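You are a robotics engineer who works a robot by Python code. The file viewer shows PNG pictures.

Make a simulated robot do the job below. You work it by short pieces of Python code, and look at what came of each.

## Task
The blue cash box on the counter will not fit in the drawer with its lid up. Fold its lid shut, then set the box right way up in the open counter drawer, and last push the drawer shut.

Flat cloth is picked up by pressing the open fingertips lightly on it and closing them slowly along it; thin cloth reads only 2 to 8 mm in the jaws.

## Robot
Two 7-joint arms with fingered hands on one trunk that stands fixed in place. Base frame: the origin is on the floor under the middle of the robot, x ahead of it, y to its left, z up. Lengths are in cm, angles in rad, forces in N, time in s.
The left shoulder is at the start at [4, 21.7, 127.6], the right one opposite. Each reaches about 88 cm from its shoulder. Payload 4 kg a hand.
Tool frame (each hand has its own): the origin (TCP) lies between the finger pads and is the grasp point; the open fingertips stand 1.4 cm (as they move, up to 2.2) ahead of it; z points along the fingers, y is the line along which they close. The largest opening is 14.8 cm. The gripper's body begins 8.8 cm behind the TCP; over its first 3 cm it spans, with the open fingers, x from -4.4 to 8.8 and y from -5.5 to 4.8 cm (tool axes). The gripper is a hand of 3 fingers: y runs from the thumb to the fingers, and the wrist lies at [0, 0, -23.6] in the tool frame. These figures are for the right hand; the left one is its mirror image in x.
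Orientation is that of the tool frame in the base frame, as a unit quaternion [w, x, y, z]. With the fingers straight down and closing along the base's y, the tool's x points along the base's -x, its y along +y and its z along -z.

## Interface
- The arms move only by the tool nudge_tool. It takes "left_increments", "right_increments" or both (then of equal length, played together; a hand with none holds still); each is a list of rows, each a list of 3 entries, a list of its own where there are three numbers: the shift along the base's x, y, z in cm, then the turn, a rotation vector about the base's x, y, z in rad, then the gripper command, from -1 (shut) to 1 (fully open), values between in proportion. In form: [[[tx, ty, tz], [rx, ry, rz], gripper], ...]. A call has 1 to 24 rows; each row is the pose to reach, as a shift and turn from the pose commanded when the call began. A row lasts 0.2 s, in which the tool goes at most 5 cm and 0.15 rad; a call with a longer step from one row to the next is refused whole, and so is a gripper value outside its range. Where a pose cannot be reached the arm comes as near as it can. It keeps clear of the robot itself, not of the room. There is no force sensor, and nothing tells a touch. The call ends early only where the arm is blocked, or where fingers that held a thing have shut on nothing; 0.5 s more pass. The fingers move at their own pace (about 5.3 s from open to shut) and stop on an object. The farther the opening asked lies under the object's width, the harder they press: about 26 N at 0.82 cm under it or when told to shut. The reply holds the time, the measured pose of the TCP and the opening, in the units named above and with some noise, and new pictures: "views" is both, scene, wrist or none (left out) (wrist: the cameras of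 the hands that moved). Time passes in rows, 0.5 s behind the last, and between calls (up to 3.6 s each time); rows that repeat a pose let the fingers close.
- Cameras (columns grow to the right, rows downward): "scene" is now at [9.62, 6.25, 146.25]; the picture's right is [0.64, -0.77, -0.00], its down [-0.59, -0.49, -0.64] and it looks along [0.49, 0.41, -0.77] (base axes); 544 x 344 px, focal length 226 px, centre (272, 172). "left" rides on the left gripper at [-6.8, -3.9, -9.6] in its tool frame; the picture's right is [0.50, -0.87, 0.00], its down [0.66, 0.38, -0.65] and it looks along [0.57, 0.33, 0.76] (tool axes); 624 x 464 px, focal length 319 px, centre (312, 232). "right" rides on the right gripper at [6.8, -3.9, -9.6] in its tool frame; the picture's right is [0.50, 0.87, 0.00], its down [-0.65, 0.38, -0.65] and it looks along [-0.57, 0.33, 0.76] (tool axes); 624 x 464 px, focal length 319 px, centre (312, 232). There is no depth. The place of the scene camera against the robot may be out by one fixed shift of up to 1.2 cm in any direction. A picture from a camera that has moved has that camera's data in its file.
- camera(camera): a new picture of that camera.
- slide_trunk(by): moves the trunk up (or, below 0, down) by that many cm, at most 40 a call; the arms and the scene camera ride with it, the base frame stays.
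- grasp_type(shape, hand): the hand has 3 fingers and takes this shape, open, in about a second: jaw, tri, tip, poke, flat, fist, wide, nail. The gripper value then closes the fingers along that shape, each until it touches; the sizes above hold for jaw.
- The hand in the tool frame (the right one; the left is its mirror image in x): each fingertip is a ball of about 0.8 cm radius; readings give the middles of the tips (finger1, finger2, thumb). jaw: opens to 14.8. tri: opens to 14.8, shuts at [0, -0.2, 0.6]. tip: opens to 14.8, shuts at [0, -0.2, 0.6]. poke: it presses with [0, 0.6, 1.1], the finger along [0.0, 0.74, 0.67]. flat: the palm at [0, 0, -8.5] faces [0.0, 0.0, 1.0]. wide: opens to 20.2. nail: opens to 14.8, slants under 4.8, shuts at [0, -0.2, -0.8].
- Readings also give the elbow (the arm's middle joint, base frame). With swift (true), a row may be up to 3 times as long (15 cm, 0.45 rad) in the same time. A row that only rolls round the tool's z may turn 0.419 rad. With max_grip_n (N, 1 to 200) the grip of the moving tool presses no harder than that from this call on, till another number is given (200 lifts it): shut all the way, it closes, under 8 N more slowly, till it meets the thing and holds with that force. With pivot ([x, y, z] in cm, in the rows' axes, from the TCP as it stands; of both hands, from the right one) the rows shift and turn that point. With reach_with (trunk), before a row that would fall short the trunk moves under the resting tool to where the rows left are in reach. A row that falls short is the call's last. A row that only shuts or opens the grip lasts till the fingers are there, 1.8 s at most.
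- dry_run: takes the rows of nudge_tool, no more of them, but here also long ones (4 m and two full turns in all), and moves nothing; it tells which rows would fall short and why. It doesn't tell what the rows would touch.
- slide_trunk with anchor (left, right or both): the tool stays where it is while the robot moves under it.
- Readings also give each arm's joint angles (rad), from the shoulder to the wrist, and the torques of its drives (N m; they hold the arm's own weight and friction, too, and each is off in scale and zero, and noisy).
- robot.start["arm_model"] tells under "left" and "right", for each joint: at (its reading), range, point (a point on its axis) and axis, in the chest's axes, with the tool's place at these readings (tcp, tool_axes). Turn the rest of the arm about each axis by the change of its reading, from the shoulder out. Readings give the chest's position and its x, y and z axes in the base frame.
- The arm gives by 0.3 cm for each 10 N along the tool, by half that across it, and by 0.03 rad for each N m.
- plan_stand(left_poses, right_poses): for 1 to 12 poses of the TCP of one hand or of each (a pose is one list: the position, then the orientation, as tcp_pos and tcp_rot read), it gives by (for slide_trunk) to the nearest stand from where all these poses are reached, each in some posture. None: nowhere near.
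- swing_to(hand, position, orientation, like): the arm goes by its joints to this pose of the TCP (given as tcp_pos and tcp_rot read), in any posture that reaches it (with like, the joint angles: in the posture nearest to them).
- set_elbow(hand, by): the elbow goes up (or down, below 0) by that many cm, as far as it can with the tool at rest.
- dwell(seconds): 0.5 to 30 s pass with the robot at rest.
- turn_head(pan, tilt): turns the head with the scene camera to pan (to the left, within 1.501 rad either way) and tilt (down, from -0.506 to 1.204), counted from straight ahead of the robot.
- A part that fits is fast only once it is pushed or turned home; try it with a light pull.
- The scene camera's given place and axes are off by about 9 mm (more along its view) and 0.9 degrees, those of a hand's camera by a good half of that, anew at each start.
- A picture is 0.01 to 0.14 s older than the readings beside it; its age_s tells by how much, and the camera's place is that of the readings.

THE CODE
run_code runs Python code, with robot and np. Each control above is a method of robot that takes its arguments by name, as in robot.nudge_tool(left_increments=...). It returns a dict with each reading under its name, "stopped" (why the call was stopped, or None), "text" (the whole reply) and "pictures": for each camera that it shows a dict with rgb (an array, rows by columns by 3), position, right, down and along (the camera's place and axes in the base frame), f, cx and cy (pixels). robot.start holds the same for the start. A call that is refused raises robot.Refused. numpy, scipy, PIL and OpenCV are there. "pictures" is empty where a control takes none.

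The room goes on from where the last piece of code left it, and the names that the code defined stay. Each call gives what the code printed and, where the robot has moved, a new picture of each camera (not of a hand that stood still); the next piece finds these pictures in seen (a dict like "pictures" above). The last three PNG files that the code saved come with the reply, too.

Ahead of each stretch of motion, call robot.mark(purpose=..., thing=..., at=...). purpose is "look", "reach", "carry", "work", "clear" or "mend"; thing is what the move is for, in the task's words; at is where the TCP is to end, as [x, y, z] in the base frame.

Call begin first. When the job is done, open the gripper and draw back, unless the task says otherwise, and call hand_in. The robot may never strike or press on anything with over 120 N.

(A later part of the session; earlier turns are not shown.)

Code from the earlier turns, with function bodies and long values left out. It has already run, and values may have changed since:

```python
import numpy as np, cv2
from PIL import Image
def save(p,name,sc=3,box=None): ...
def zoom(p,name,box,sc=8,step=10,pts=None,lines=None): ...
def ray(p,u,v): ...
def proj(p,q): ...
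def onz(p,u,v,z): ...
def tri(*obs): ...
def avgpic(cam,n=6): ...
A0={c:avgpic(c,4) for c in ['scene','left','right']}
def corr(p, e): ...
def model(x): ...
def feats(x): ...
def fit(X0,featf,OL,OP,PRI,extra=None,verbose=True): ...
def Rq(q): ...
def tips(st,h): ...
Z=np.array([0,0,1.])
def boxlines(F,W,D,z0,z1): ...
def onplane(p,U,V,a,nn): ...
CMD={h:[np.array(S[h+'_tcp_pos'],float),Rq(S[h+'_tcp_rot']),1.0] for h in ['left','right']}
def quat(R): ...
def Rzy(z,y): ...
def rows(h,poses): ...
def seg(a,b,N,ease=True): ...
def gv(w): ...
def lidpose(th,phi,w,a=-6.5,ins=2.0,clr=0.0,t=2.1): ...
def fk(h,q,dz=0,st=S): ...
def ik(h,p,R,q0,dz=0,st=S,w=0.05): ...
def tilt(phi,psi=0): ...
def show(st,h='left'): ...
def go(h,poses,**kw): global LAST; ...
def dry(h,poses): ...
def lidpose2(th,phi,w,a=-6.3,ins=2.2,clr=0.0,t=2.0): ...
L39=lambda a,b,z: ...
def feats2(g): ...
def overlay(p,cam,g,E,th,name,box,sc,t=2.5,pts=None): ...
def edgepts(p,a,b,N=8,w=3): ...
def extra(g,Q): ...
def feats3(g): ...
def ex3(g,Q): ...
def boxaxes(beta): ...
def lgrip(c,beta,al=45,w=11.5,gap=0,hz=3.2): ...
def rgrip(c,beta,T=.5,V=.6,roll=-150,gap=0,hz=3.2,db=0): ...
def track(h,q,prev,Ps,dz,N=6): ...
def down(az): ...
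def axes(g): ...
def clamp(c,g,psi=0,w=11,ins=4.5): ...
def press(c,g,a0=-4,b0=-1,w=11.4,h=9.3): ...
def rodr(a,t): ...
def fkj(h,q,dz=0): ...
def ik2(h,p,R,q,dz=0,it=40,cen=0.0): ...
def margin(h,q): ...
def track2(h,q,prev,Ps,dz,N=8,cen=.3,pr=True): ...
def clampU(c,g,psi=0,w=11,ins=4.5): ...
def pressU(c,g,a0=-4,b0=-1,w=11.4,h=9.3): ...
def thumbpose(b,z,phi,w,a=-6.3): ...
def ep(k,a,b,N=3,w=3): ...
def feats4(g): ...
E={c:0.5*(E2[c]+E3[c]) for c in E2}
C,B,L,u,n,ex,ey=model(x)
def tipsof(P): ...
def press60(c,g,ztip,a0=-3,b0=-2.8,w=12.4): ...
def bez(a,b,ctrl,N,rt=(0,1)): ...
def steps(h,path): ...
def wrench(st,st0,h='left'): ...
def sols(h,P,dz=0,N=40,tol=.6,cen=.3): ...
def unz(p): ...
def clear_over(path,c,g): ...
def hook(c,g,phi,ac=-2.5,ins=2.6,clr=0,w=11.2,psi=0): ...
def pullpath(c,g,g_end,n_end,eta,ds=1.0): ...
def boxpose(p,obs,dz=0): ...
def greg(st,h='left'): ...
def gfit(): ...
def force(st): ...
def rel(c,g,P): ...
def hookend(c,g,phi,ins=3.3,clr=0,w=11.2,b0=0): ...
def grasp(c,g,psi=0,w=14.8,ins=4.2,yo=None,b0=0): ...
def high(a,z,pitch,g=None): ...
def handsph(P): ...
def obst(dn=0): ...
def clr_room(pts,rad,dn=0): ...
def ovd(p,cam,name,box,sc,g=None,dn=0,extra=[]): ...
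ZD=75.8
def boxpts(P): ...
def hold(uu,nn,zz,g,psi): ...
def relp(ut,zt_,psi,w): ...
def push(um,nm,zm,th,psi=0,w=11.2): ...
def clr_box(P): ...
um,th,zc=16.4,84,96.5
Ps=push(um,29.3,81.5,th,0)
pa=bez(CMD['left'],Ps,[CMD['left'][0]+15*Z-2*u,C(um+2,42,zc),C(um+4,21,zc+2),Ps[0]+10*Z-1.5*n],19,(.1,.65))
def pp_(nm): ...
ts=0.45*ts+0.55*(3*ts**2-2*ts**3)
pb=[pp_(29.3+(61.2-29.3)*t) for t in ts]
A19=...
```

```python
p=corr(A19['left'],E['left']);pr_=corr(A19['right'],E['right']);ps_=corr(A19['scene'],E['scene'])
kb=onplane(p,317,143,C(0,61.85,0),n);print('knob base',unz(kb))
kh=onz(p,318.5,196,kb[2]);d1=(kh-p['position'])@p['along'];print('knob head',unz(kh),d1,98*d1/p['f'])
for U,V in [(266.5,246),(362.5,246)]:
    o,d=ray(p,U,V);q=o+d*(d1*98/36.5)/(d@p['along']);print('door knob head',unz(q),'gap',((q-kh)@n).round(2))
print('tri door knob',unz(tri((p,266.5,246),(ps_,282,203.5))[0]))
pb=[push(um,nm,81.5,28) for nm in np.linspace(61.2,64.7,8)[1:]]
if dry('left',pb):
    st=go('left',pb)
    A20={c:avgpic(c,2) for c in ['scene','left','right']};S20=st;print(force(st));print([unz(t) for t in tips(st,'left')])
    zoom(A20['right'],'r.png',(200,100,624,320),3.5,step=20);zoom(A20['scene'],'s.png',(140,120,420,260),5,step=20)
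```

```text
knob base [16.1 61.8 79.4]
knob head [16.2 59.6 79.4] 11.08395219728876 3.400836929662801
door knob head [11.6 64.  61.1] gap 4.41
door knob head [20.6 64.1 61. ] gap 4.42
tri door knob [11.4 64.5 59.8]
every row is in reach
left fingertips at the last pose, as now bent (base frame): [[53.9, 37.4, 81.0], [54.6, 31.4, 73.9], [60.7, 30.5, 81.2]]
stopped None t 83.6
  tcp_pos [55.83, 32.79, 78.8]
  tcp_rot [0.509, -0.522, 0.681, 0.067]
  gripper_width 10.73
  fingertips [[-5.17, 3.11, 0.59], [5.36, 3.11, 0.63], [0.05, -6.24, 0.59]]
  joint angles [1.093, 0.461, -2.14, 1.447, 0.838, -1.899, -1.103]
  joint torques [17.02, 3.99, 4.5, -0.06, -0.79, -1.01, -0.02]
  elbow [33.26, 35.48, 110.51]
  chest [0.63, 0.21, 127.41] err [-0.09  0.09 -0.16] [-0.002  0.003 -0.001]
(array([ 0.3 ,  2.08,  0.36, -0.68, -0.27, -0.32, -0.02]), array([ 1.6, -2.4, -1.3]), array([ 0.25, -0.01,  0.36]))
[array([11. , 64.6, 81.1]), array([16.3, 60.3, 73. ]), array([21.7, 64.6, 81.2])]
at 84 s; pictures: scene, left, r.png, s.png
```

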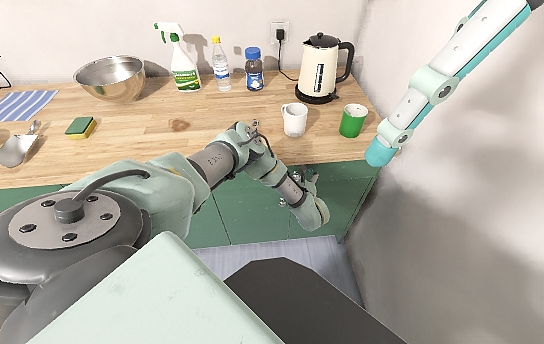

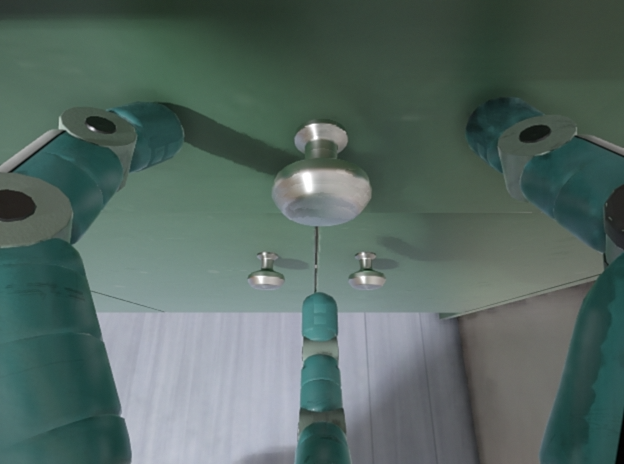

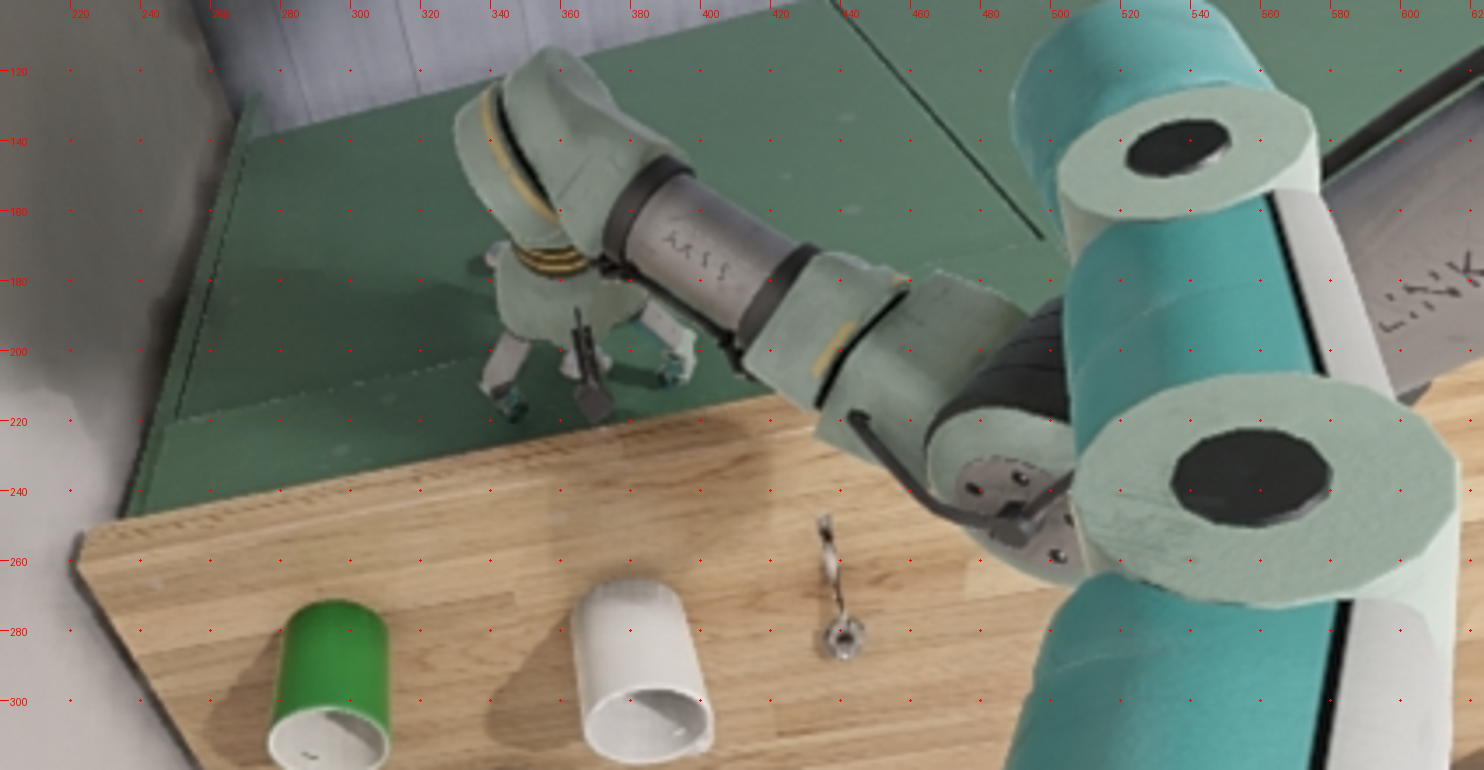

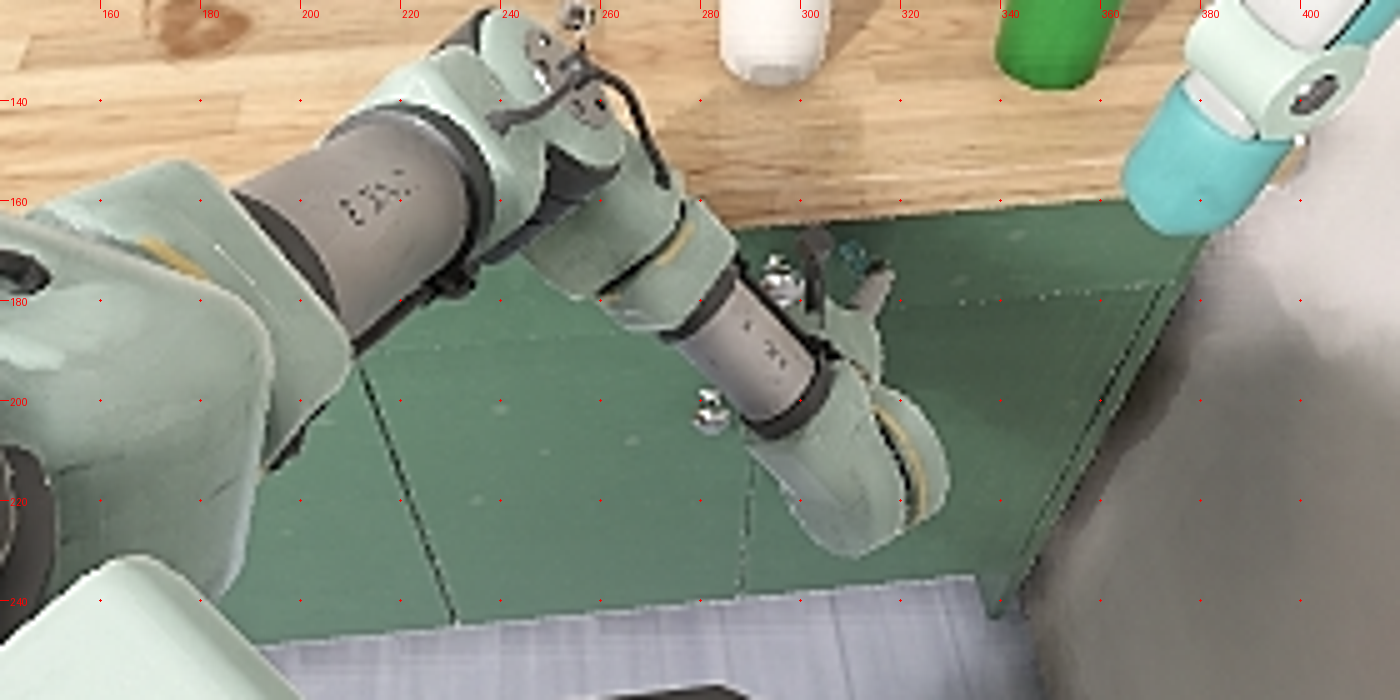

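```python
pb=[push(um,nm,81.5,28) for nm in np.linspace(64.7,66.2,5)[1:]]
print(clr_room(*handsph(pb[-1]),dn=40))
st=go('left',pb)
A21={c:avgpic(c,2) for c in ['scene','left','right']};S21=st;print(force(st));print([unz(t) for t in tips(st,'left')])
zoom(A21['right'],'r.png',(200,100,624,320),3.5,step=20);zoom(A21['scene'],'s.png',(140,120,420,260),5,step=20)
```

```text
(1.7, 'counter', 12)
stopped None t 84.7
  tcp_pos [56.8, 33.42, 78.98]
  tcp_rot [0.51, -0.521, 0.681, 0.067]
  gripper_width 11.1
  fingertips [[-5.41, 3.22, 0.56], [5.48, 3.21, 0.51], [-0.01, -6.32, 0.6]]
  joint angles [1.105, 0.463, -2.149, 1.412, 0.817, -1.84, -1.14]
  joint torques [17.92, 4.63, 3.51, -1.83, -1.03, -1.04, 0.02]
  elbow [33.32, 35.43, 110.53]
  chest [0.37, -0.02, 127.43] err [-0.18 -0.34  0.02] [-0.     0.002 -0.002]
(array([ 0.96,  2.68, -0.6 , -2.24, -0.5 , -0.35,  0.02]), array([ 0.2, -7. ,  3.1]), array([-0.09,  0.34,  0.3 ]))
[array([11. , 65.8, 81.4]), array([16.5, 61.3, 73.1]), array([22. , 65.8, 81.5])]
at 85 s; pictures: scene, left, r.png, s.png
```

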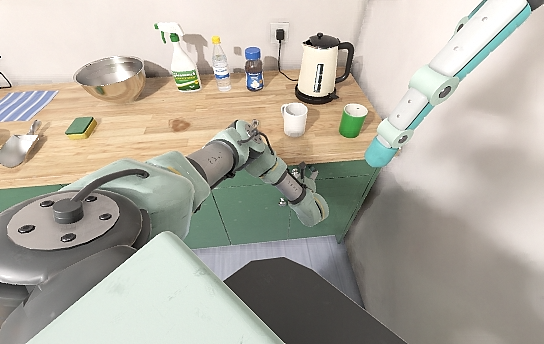

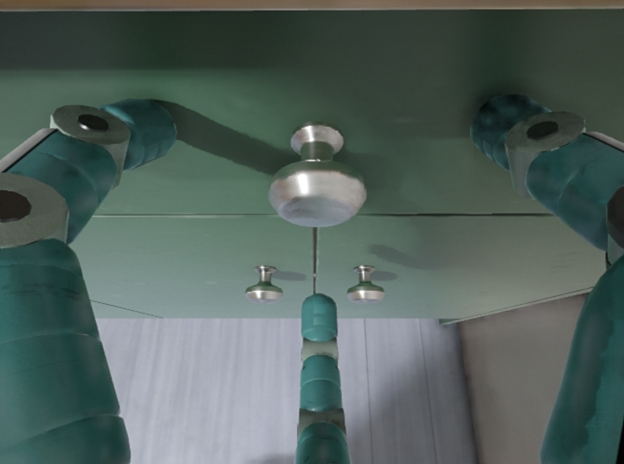

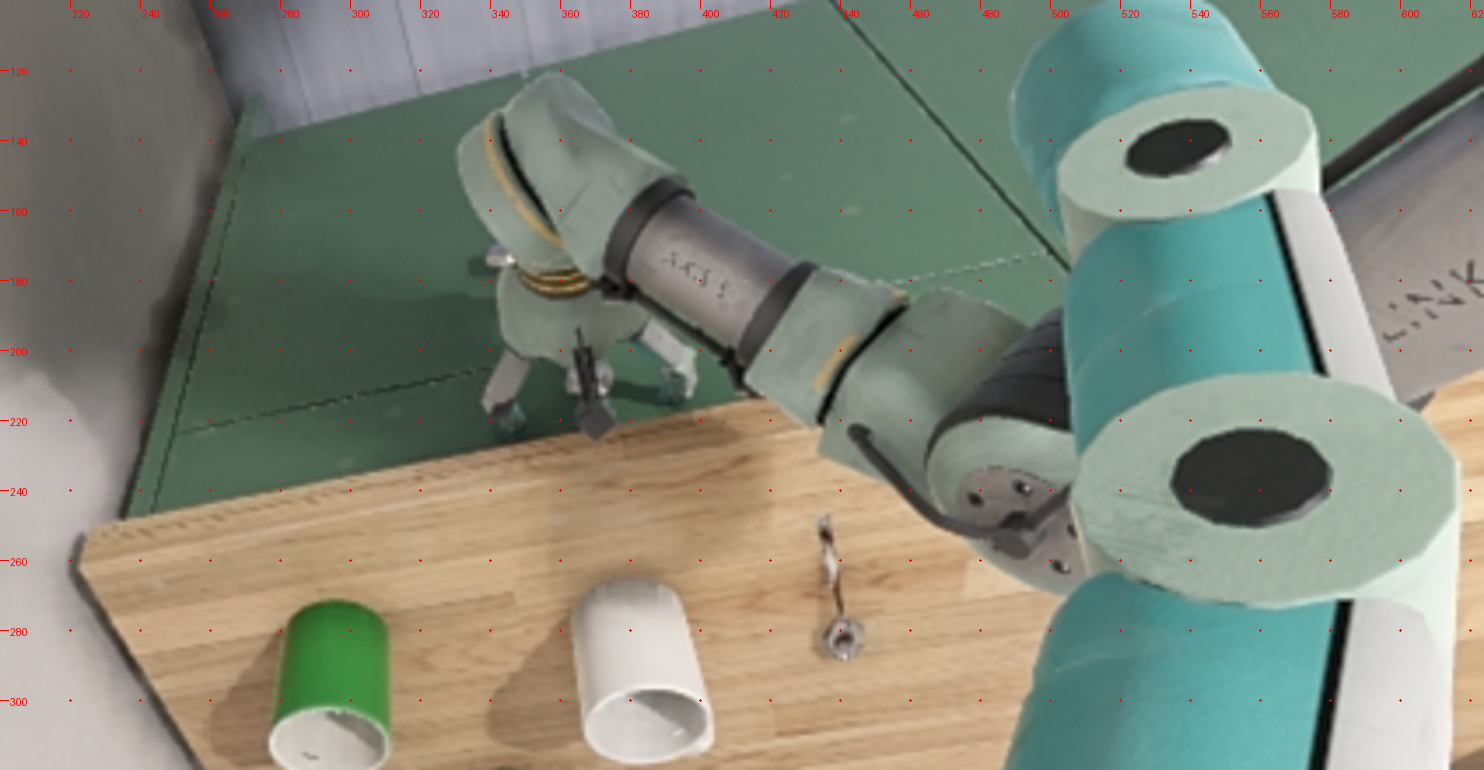

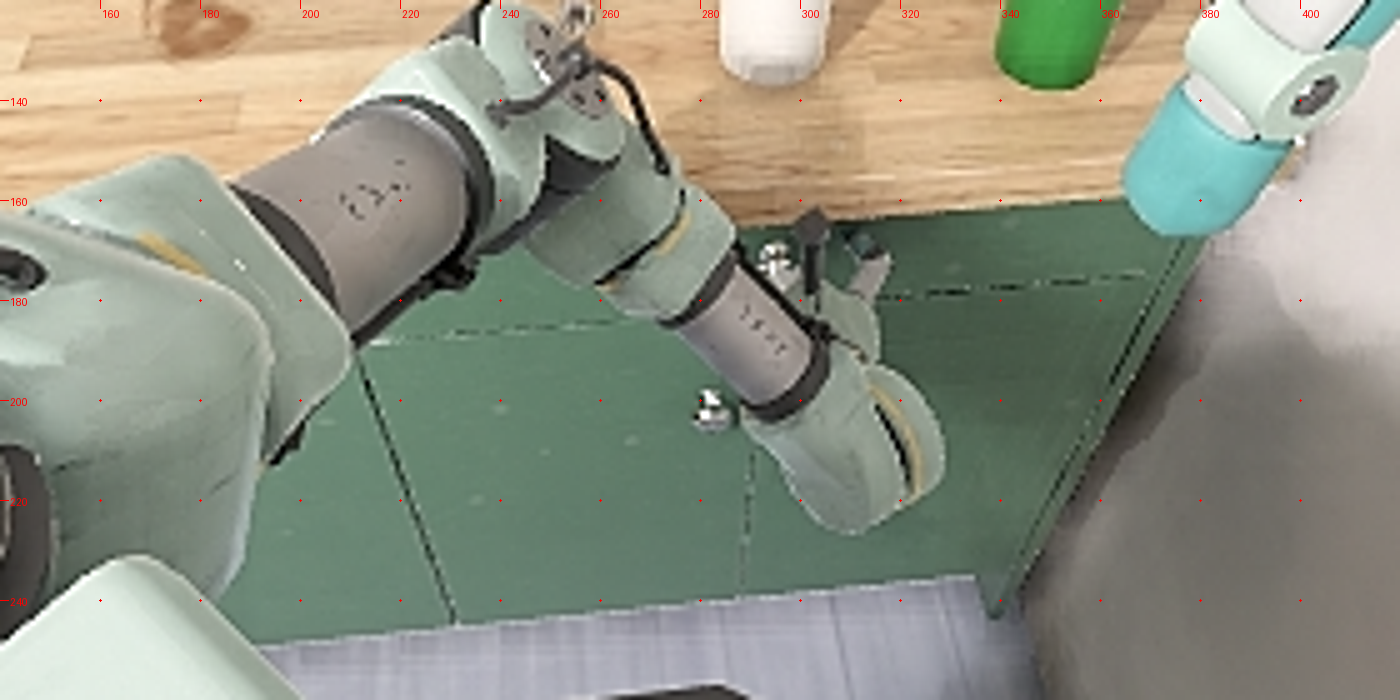

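```python
Pe=push(um-2,49,87,45);Pe[2]=1.0
path=bez(CMD['left'],Pe,[CMD['left'][0]-9*n],9,(.15,1))
for P in path[:2]:P[2]=CMD['left'][2]
print(steps('left',path),[clr_room(*handsph(P),dn=34.6)[0] for P in path])
if dry('left',path):
    robot.mark(purpose='clear',thing='counter drawer',at=[float(v) for v in Pe[0]])
    st=go('left',path)
    A22={c:avgpic(c,2) for c in ['scene','left','right']}
    zoom(A22['right'],'r.png',(200,60,624,464),3,step=20)
    im=np.vstack([A0['scene']['rgb'][:200,30:420],A22['scene']['rgb'][:200,30:420]]).astype(np.uint8)
    Image.fromarray(im).resize((390*3,400*3),Image.BICUBIC).save('cmp.png')
```

```text
[2.642 0.048] [0.9, 2.7, 4.4, 5.1, 6.4, 8.1, 9.8, 11.4, 12.6]
every row is in reach
left fingertips at the last pose, as now bent (base frame): [[40.9, 28.3, 86.9], [40.0, 19.7, 80.2], [48.7, 20.6, 87.0]]
stopped None t 87.1
  tcp_pos [42.98, 22.74, 85.19]
  tcp_rot [0.379, -0.561, 0.734, 0.049]
  gripper_width 14.75
  fingertips [[-7.13, 4.04, 0.62], [7.1, 4.09, 0.59], [-0.02, -8.23, 0.62]]
  joint angles [1.121, 0.504, -1.976, 2.08, 1.443, -2.51, -0.667]
  joint torques [13.94, 0.73, 4.41, 2.98, -0.43, -0.67, 0.08]
  elbow [33.58, 37.07, 111.68]
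  chest [0.54, 0.03, 127.47] err [0.04 0.18 0.03] [-0.001  0.    -0.004]
at 87 s; pictures: scene, left, r.png, cmp.png
```

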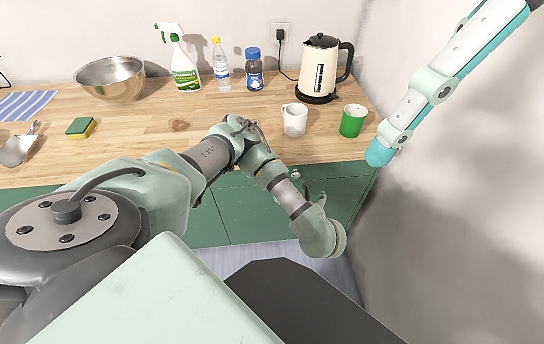

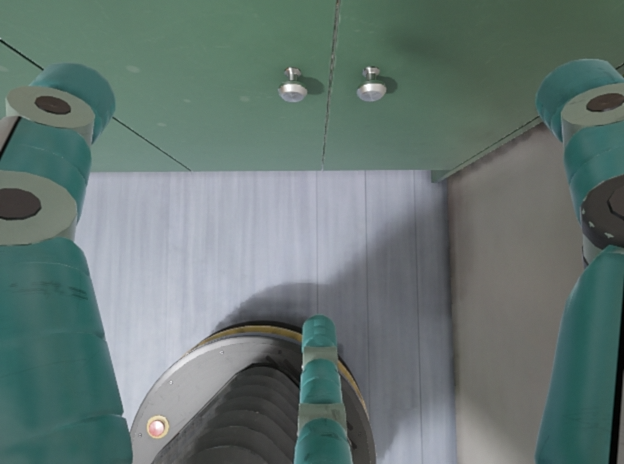

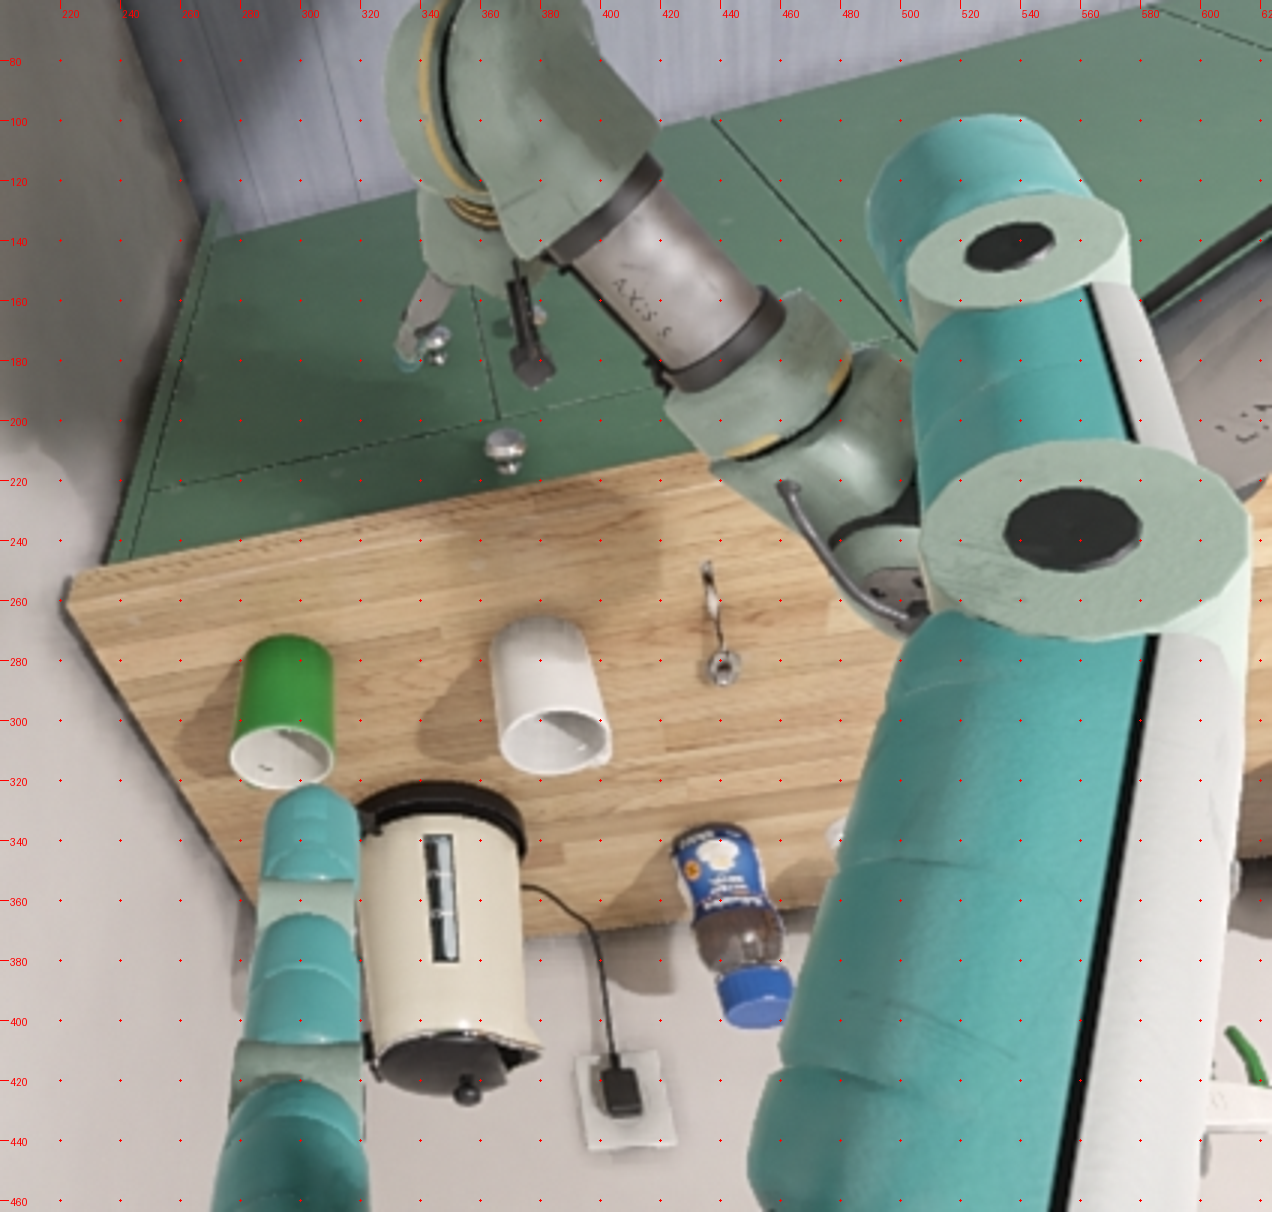

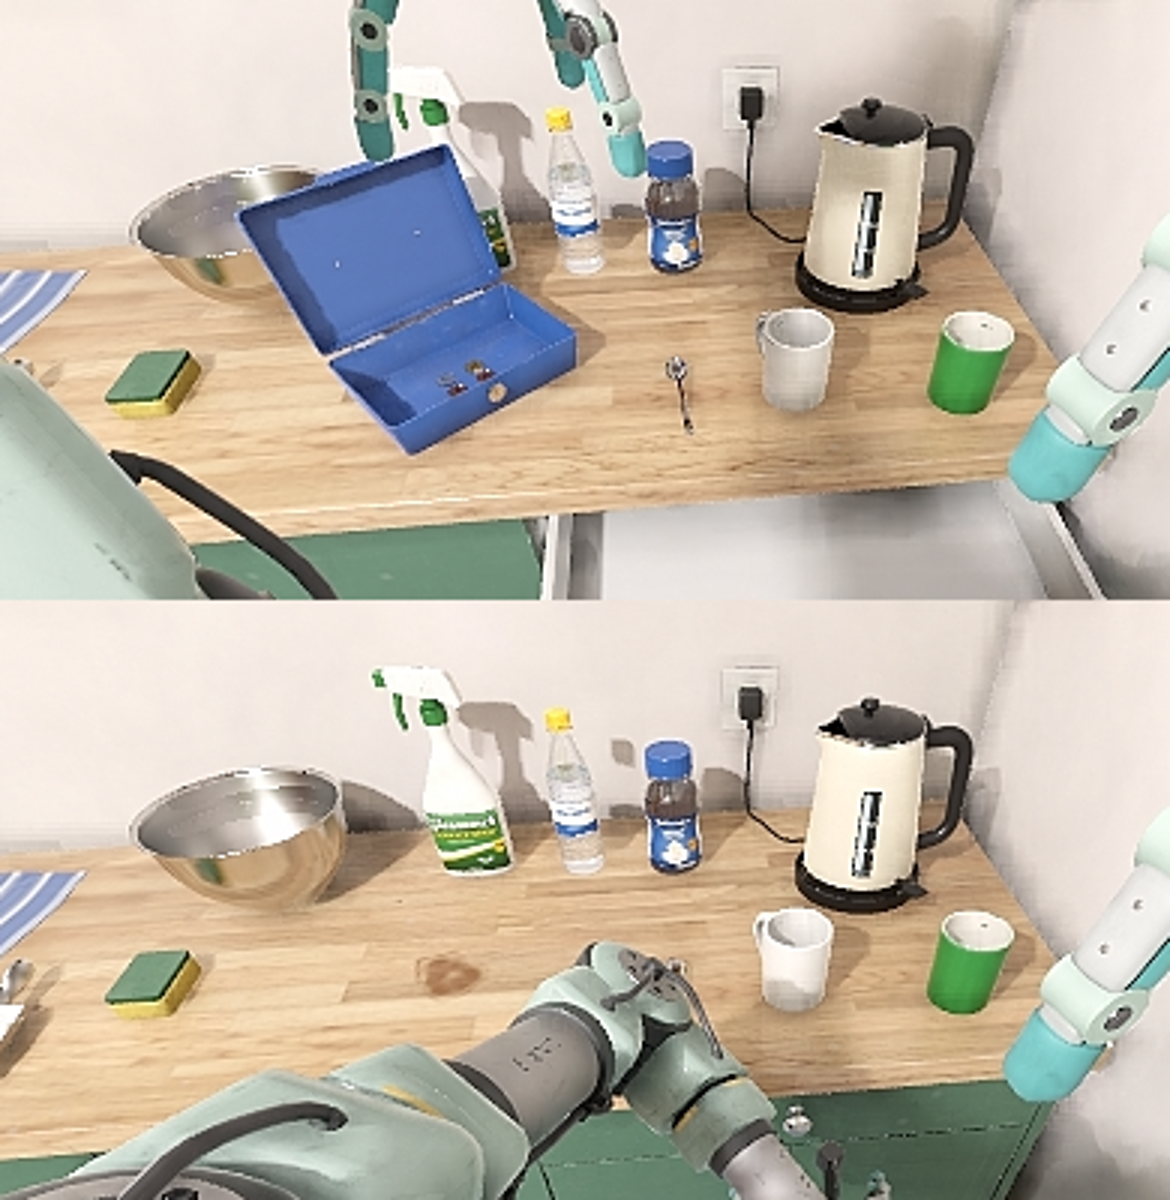

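Request:
hand_in()

```text
Handed in.
```

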